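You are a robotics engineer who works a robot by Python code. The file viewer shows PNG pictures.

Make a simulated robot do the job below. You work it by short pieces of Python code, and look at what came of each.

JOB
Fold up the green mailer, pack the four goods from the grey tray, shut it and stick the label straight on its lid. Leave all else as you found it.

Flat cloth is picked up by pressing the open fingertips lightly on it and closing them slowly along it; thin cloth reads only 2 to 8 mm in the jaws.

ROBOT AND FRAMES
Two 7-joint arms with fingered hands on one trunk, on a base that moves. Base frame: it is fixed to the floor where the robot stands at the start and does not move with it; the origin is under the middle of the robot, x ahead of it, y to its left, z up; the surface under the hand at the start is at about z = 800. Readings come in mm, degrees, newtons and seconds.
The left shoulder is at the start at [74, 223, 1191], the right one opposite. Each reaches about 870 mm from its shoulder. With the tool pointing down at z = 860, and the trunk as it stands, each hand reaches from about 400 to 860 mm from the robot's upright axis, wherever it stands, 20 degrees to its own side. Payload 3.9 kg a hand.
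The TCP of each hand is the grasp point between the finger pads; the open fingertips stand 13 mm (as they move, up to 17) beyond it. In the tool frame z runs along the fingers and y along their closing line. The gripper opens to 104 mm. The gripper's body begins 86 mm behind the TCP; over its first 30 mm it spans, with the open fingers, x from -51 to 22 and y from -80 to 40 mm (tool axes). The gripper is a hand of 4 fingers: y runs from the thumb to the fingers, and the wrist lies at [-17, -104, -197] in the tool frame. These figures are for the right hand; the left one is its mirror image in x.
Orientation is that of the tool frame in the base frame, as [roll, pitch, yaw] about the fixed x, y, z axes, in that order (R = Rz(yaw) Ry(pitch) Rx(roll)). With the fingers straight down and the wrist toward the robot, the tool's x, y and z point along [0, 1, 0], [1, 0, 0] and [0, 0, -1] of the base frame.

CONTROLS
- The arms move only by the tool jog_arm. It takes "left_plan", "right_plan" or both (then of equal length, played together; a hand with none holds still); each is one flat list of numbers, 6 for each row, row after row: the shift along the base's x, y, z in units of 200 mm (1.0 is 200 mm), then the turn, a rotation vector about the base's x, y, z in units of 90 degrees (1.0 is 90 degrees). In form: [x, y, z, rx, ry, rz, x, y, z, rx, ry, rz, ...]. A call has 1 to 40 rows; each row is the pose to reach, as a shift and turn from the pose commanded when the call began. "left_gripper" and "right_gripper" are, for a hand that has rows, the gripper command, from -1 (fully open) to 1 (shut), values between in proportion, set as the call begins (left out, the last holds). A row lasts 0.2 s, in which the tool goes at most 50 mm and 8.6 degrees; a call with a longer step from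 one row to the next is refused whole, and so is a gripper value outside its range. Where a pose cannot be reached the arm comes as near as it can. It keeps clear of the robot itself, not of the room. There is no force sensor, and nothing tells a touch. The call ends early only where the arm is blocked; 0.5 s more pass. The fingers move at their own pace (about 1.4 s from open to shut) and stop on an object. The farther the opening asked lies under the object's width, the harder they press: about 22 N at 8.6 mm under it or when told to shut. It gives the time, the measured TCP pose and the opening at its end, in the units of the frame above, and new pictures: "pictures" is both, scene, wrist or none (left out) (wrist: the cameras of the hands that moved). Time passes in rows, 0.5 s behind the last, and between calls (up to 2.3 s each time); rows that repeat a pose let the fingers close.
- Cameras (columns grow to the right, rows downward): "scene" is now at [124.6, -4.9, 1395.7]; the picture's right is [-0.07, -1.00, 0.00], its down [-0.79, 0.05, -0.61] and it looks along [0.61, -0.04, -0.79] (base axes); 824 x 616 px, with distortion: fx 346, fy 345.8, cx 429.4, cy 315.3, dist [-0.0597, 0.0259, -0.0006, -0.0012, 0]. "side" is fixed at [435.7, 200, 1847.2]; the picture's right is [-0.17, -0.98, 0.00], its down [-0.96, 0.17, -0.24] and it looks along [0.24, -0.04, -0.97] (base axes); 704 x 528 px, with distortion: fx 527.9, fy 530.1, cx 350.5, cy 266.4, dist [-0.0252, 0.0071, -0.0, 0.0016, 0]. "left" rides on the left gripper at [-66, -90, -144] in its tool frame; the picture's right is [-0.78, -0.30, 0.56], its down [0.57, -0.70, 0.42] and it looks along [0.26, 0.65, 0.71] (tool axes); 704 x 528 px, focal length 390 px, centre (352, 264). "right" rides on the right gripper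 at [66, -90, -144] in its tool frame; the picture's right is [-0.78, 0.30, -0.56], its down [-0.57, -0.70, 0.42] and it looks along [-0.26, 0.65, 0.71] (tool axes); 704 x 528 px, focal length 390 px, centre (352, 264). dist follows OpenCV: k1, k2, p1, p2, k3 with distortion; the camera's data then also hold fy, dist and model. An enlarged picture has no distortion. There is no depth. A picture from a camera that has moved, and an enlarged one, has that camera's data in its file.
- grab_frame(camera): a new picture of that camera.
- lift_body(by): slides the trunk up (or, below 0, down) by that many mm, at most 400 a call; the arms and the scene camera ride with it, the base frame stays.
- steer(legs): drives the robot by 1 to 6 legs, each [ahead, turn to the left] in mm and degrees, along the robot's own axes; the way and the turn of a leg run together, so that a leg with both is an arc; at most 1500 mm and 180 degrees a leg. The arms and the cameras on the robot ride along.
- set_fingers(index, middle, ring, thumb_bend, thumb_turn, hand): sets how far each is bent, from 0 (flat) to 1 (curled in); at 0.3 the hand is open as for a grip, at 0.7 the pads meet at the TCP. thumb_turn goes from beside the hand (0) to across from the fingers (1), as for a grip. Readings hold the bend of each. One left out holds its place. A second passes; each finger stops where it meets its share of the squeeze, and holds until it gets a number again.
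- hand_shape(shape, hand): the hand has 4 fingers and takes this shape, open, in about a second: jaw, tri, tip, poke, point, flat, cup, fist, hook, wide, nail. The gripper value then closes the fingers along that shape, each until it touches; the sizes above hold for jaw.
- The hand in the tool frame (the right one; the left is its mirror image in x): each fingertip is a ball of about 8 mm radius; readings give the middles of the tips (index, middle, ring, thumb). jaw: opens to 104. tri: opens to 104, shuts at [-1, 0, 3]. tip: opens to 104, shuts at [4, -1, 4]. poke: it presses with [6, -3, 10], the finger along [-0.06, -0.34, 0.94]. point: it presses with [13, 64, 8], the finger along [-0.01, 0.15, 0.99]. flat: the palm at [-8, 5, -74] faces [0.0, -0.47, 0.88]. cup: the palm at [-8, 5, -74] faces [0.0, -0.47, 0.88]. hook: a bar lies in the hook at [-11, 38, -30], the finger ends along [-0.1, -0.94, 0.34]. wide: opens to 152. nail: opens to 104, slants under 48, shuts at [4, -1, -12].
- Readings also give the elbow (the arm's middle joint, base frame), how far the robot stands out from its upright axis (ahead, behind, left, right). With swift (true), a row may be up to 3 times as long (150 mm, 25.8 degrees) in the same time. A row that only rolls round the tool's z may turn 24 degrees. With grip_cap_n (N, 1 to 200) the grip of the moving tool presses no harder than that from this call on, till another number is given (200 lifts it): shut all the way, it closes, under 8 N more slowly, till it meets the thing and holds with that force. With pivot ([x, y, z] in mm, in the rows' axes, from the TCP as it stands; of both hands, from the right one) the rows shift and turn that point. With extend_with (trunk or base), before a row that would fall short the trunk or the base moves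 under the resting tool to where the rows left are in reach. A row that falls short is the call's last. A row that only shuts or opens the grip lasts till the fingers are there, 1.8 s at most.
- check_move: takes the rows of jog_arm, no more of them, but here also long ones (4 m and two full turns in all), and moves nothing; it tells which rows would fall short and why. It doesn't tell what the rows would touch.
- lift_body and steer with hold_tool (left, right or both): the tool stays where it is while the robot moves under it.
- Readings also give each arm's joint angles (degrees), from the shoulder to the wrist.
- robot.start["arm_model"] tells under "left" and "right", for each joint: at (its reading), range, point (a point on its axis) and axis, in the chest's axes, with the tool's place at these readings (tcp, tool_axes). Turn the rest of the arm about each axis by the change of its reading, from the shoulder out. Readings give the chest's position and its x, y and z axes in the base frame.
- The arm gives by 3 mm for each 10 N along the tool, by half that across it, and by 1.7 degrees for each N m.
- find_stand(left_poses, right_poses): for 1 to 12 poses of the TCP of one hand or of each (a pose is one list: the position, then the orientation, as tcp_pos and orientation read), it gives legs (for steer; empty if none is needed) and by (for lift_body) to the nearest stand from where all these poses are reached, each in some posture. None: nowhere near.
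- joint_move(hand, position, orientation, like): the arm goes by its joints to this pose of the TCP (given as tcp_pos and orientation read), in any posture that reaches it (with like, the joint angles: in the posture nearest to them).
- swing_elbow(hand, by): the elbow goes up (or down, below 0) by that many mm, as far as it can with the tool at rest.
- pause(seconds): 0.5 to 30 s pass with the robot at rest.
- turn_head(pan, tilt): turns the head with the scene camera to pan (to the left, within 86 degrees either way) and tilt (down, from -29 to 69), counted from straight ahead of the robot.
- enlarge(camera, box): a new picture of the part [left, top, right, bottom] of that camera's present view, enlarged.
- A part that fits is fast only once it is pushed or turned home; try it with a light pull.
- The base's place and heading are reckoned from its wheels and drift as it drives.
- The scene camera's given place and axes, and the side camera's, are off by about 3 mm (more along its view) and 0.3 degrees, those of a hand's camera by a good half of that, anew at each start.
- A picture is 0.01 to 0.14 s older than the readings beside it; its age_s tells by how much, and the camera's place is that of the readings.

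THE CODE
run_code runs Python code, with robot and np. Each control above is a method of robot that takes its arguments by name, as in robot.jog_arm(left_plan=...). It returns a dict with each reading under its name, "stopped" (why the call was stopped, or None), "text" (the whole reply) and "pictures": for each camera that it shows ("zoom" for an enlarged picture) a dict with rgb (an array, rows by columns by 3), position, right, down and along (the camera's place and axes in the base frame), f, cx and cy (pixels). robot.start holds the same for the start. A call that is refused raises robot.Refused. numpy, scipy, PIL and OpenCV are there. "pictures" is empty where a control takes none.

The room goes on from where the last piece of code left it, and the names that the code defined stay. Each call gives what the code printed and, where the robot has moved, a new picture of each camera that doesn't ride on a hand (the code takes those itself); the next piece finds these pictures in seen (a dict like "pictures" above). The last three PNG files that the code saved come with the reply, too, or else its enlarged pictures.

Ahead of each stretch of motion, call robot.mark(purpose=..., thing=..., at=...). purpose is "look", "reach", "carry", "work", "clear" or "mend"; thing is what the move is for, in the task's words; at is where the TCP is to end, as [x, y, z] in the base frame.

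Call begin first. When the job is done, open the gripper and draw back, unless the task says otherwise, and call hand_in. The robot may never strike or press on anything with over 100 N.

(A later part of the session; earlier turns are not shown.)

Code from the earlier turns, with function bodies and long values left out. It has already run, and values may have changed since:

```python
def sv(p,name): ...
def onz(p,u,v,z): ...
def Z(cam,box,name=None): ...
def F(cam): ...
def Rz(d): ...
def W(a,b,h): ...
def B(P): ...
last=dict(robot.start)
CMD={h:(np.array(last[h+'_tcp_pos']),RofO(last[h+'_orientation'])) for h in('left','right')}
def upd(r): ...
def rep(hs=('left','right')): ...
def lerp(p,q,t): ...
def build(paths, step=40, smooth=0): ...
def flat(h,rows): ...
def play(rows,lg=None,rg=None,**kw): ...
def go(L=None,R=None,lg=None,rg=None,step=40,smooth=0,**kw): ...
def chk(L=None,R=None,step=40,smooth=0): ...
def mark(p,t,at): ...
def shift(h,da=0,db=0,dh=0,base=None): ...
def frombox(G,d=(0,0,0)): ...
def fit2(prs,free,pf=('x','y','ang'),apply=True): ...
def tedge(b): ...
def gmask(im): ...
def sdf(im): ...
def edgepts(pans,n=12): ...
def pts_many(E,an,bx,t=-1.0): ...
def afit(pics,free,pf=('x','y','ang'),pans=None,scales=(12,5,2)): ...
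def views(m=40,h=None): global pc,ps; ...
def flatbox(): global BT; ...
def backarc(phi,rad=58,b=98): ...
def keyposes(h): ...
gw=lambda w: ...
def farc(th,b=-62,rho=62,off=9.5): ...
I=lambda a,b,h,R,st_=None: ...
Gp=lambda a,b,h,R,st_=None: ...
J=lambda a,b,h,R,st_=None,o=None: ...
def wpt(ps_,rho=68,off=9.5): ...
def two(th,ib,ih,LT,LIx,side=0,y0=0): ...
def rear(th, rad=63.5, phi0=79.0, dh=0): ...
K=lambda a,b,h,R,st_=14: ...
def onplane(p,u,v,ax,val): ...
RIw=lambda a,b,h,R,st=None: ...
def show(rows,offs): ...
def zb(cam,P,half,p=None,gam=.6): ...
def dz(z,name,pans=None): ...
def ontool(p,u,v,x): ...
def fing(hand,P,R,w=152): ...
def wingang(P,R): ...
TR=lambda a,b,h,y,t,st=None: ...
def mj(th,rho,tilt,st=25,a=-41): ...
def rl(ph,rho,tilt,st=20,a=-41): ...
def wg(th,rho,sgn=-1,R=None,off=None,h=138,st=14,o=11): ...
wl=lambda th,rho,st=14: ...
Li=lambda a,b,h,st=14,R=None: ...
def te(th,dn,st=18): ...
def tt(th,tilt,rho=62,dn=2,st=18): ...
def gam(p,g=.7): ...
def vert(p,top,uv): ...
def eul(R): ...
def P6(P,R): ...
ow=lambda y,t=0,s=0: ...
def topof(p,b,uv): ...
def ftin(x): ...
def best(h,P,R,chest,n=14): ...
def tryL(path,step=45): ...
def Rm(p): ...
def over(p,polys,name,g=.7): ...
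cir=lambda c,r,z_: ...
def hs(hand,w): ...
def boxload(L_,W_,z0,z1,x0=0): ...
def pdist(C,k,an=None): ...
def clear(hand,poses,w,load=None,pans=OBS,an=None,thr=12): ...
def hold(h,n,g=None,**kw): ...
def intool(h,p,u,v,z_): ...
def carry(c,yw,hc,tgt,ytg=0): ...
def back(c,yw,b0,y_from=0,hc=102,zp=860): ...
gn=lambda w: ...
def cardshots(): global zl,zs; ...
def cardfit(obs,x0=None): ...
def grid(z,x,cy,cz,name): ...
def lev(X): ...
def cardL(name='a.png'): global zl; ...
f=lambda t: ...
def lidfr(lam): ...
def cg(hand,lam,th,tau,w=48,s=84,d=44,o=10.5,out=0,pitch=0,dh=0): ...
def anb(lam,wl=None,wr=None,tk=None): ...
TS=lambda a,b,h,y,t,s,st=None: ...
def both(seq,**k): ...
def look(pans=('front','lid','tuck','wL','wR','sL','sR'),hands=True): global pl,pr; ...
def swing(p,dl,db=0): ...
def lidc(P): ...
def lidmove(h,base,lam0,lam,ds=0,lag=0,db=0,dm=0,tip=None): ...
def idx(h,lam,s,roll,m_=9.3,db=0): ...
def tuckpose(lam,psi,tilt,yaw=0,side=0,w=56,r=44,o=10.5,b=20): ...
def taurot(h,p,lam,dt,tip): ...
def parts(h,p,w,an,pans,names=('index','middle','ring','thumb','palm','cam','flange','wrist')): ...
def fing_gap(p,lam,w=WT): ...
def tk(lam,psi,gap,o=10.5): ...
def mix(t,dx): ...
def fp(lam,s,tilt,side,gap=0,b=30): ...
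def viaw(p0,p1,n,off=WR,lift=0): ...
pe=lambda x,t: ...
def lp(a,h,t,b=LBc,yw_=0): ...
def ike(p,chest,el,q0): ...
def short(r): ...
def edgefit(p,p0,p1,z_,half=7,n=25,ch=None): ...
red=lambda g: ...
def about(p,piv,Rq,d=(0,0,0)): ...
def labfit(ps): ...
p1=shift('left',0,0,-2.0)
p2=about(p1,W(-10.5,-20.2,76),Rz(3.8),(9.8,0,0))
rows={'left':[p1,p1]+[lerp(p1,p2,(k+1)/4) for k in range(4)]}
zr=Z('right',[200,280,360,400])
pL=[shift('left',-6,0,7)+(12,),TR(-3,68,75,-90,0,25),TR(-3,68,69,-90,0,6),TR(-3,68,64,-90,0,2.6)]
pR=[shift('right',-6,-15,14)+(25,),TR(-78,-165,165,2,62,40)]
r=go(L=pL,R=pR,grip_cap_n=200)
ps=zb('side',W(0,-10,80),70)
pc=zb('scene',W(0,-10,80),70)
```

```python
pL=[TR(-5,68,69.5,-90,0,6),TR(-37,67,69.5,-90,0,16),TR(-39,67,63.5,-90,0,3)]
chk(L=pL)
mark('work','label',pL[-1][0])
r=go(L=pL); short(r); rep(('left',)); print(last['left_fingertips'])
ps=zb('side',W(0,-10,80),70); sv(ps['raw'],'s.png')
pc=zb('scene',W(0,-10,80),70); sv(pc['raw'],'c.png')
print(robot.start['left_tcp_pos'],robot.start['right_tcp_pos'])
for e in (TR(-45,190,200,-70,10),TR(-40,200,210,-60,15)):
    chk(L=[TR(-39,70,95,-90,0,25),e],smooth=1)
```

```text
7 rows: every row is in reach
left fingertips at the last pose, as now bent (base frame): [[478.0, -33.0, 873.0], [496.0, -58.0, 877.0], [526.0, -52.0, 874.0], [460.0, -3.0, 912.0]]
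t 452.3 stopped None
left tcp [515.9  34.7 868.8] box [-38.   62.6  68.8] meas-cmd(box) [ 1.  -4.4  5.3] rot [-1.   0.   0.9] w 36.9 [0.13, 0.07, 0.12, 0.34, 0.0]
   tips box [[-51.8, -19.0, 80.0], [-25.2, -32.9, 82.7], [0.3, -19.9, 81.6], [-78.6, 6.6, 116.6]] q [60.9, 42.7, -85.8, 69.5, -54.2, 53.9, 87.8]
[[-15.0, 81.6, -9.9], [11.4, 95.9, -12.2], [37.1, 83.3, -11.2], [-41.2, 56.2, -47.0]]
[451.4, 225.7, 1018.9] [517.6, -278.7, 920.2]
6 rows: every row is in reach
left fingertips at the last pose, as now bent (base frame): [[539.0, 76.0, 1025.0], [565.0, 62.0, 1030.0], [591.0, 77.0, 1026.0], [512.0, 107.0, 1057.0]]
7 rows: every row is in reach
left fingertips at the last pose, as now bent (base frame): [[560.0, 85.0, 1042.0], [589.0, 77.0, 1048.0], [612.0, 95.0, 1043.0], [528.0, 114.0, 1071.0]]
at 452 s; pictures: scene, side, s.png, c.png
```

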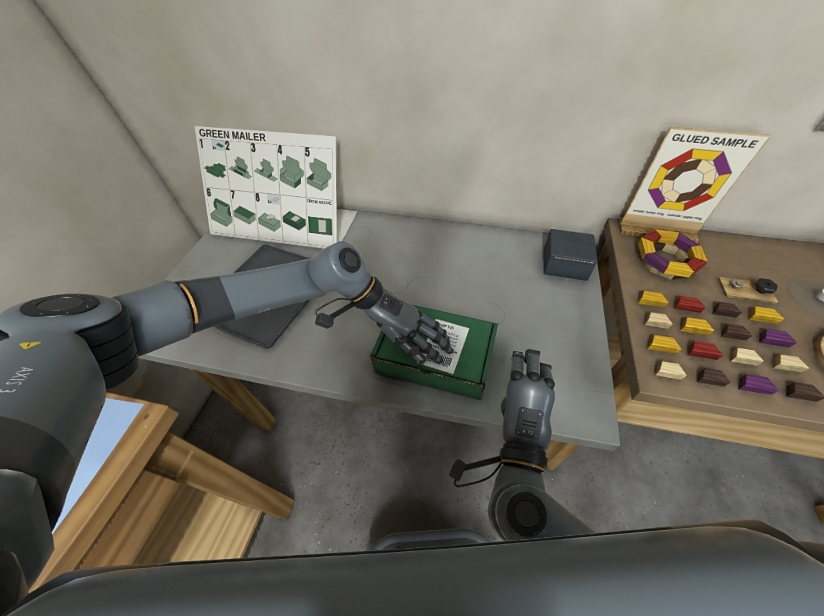

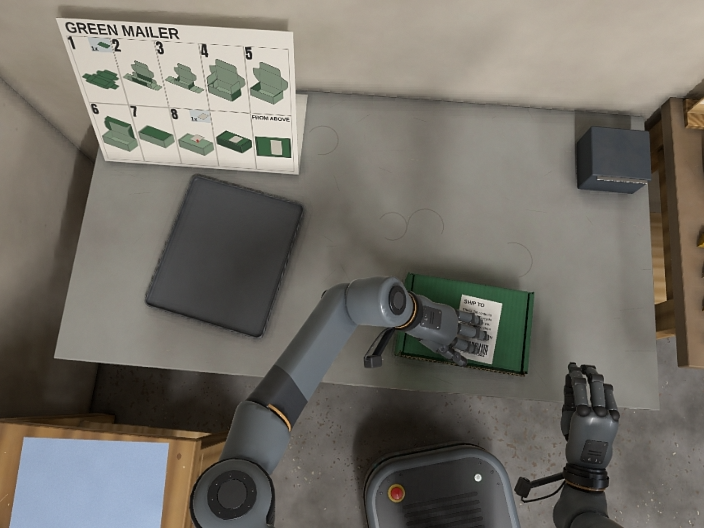

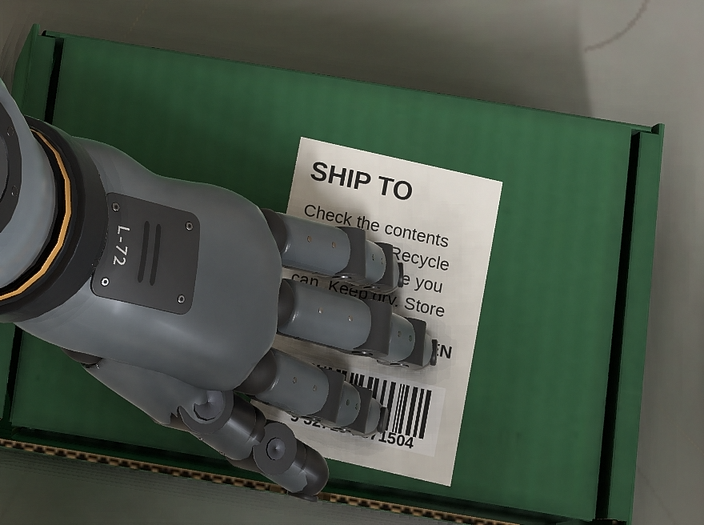

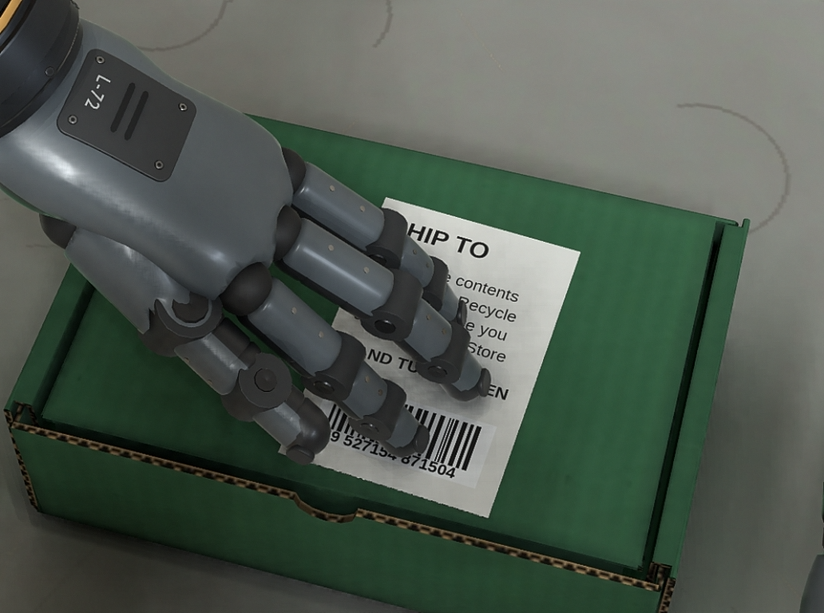

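```python
pL=[TR(-39,70,100,-90,0,25),TR(-45,215,200,-65,12,45)]
pR=[TR(-72,-175,175,3,62,30),TR(-55,-205,200,6,62,30)]
chk(L=pL,R=pR,smooth=1)
rows=build({'left':pL,'right':pR},40,1)
rr=robot.check_move(left_plan=flat('left',rows['left']),right_plan=flat('right',rows['right']))
if 'every row is in reach' in rr['text']:
    mark('clear','green mailer',pL[-1][0])
    r=play(rows,lg=-1,rg=-1); short(r); rep()
    ps=zb('side',W(0,0,76),82); sv(ps['raw'],'s.png')
    pc=zb('scene',W(0,0,60),80); sv(pc['raw'],'c.png')
    pl=F('left'); sv(pl['rgb'],'l.png')
```

```text
6 rows: every row is in reach
left fingertips at the last pose, as now bent (base frame): [[554.0, 100.0, 1028.0], [581.0, 89.0, 1033.0], [606.0, 105.0, 1029.0], [524.0, 130.0, 1059.0]]
right fingertips at the last pose, as now bent (base frame): [[426.0, -209.0, 1013.0], [421.0, -227.0, 1013.0], [358.0, -232.0, 1021.0], [409.0, -213.0, 986.0]]
t 454.0 stopped None
left tcp [ 557.2  183.4 1002.2] box [-48.1 216.6 202.2] meas-cmd(box) [-3.1  1.6  2.2] rot [0.1 0.1 0.5] w 0.1 [0.0, 0.0, 0.0, 0.33, 0.0]
   tips box [[-25.8, 129.1, 245.6], [5.0, 130.6, 242.4], [26.6, 152.5, 245.5], [-65.8, 158.0, 259.9]] q [54.0, 71.9, -72.1, 83.4, -38.4, 54.5, 91.3]
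right tcp [ 415.4 -212.3 1001.6] box [ -51.3 -203.7  201.6] meas-cmd(box) [3.7 1.3 1.6] rot [ 0.   0.1 -0. ] w 102.5 [0.31, 0.3, 0.95, 0.34, 0.98]
   tips box [[-23.5, -188.0, 250.6], [-18.6, -210.8, 252.3], [-98.8, -238.8, 221.5], [-78.6, -206.3, 149.0]] q [-32.9, 45.7, -35.7, 143.8, 91.8, 59.6, -83.6]
at 454 s; pictures: scene, side, s.png, c.png, l.png
```

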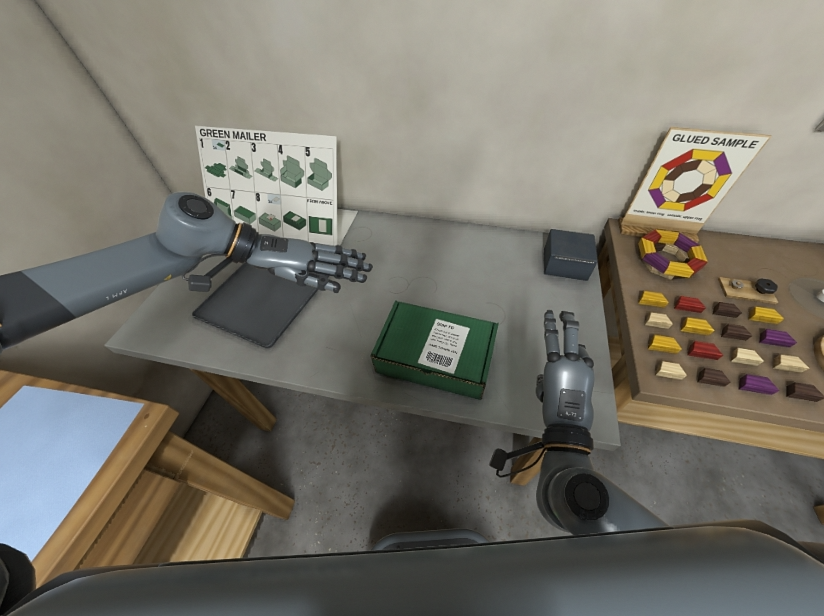

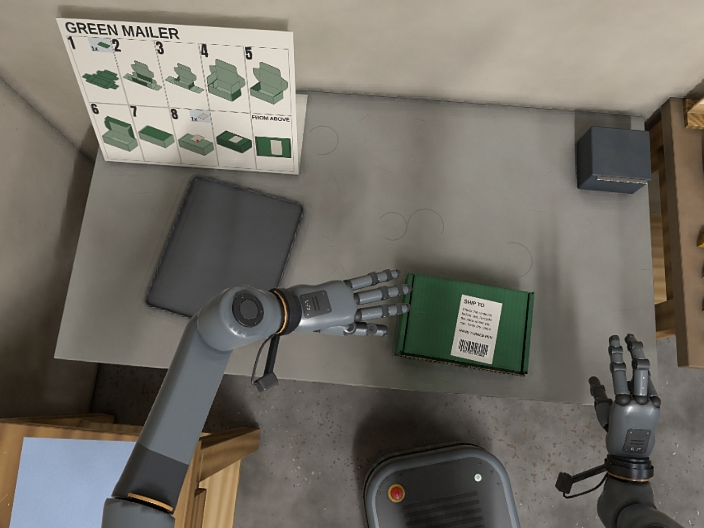

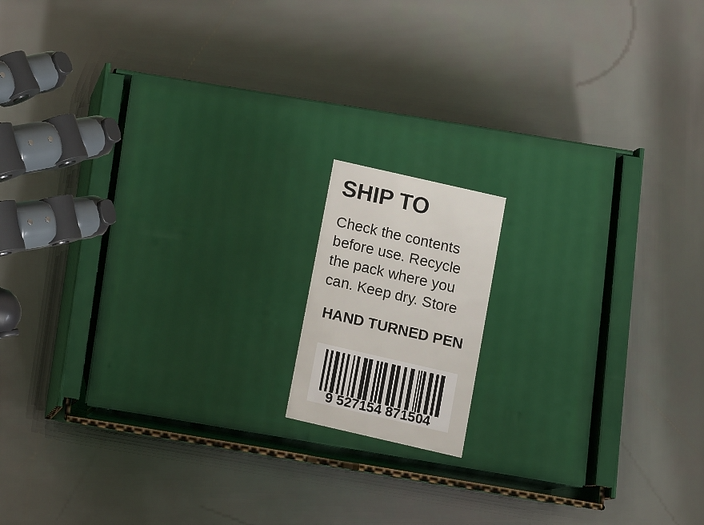

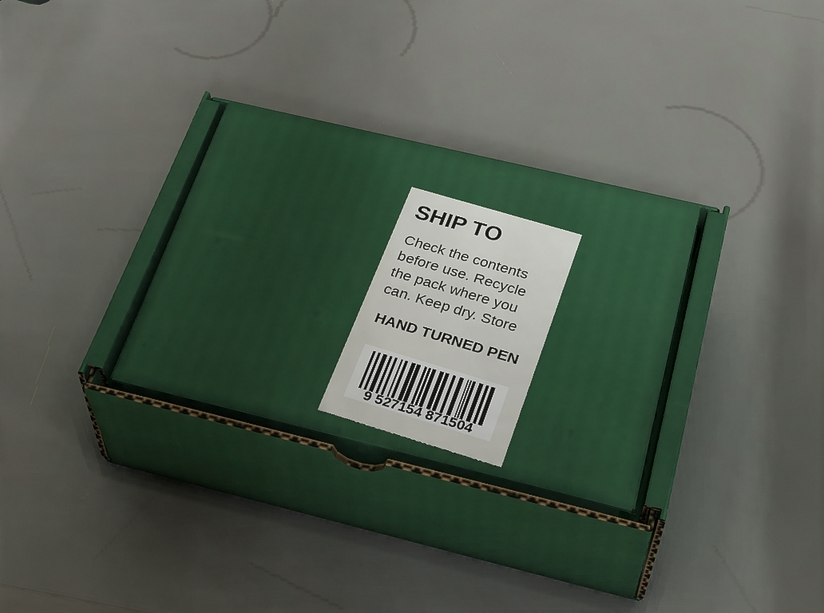

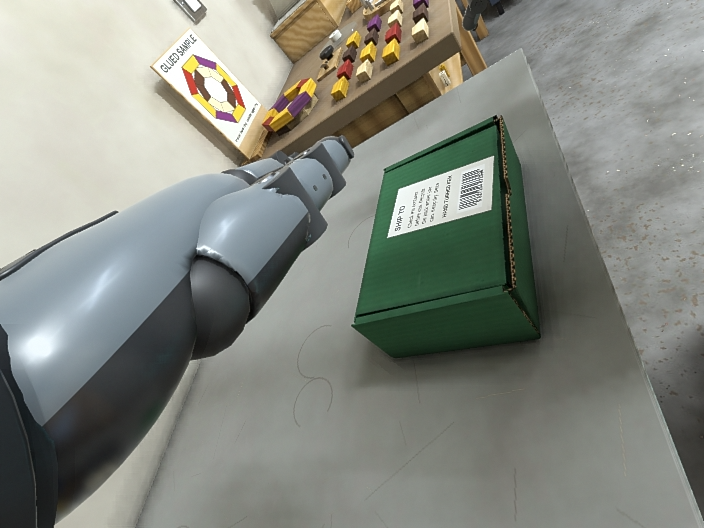

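```python
print('label L',edgefit(ps,(332,166),(287,411),876,half=5),'R',edgefit(ps,(505,204),(464,450),876,half=5))
print('label far',edgefit(ps,(338,160),(500,196),876,half=5),'near',edgefit(ps,(292,419),(457,456),876,half=5))
print('lid L',edgefit(ps,(130,85),(87,395),875,half=3),'R',edgefit(ps,(615,162),(586,478),875,half=3),'back',edgefit(ps,(140,76),(610,151),875,half=4))
print('corners',[B(onz(ps,*uv,876)).round(1).tolist() for uv in ((333,159),(506,197),(463,457),(286,417))])
s0=robot.start['pictures']['side']['rgb']; s1=F('side')['rgb']
sv(np.vstack([s0,s1]),'cmp.png')
zz=zb('side',W(-70,-45,76),22); sv(zz['g'],'corner.png')
```

```text
label L (array([-13.1,  17.7]), -4.08, 0.04) R (array([-17.5, -58.3]), -4.19, 0.04)
label far (array([ 42.6, -24.3]), -3.79, 0.04) near (array([-72.1, -17. ]), -3.74, 0.03)
lid L (array([ -5.8, 106.3]), -0.23, 0.41) R (array([  -6.1, -107.9]), -0.65, 0.06) back (array([69.7, -2.3]), -0.05, 0.32)
corners [[45.0, 13.8, 76.0], [40.3, -62.6, 76.0], [-74.2, -54.9, 76.0], [-69.6, 21.2, 76.0]]
at 454 s; pictures: cmp.png, corner.png
```

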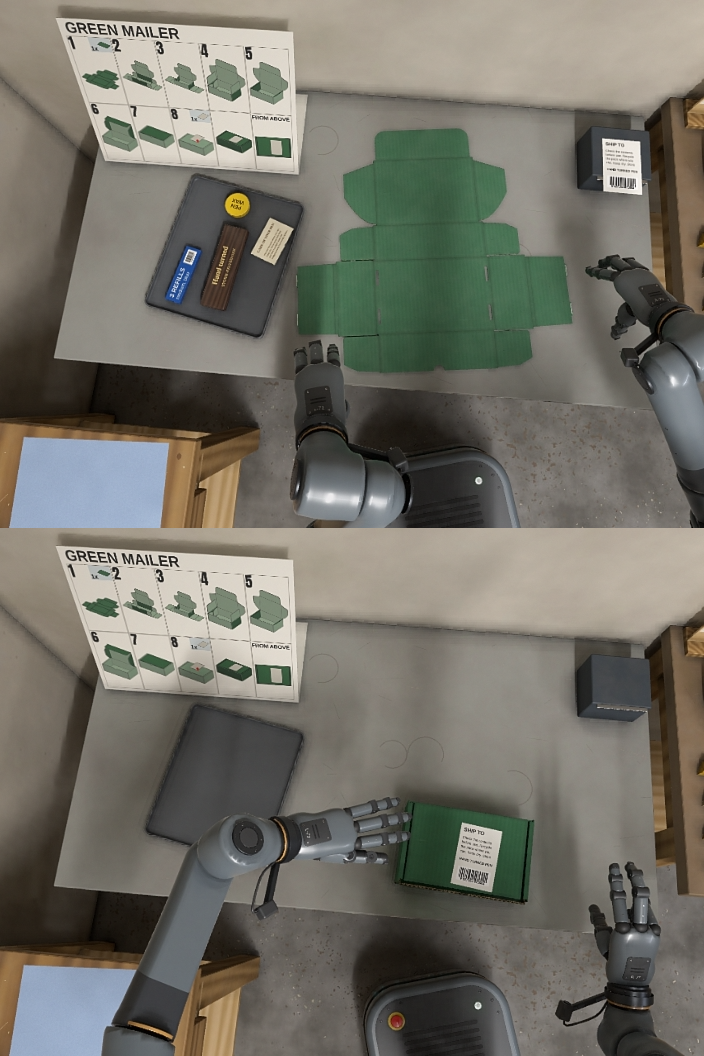

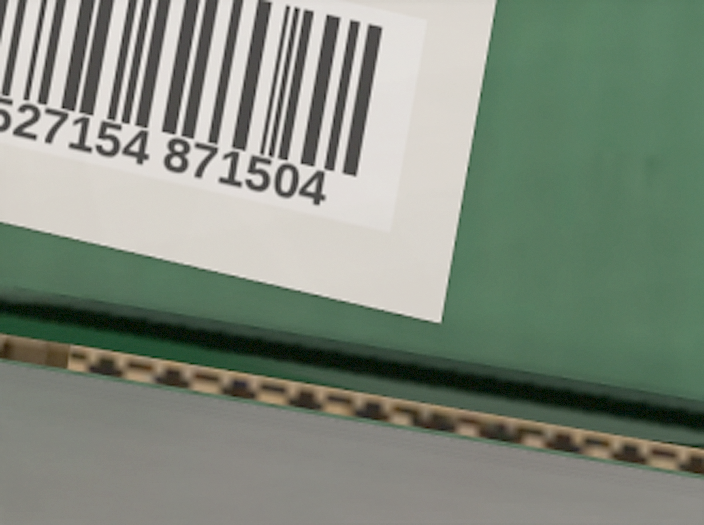

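Request:
hand_in()

```text
Handed in.
```

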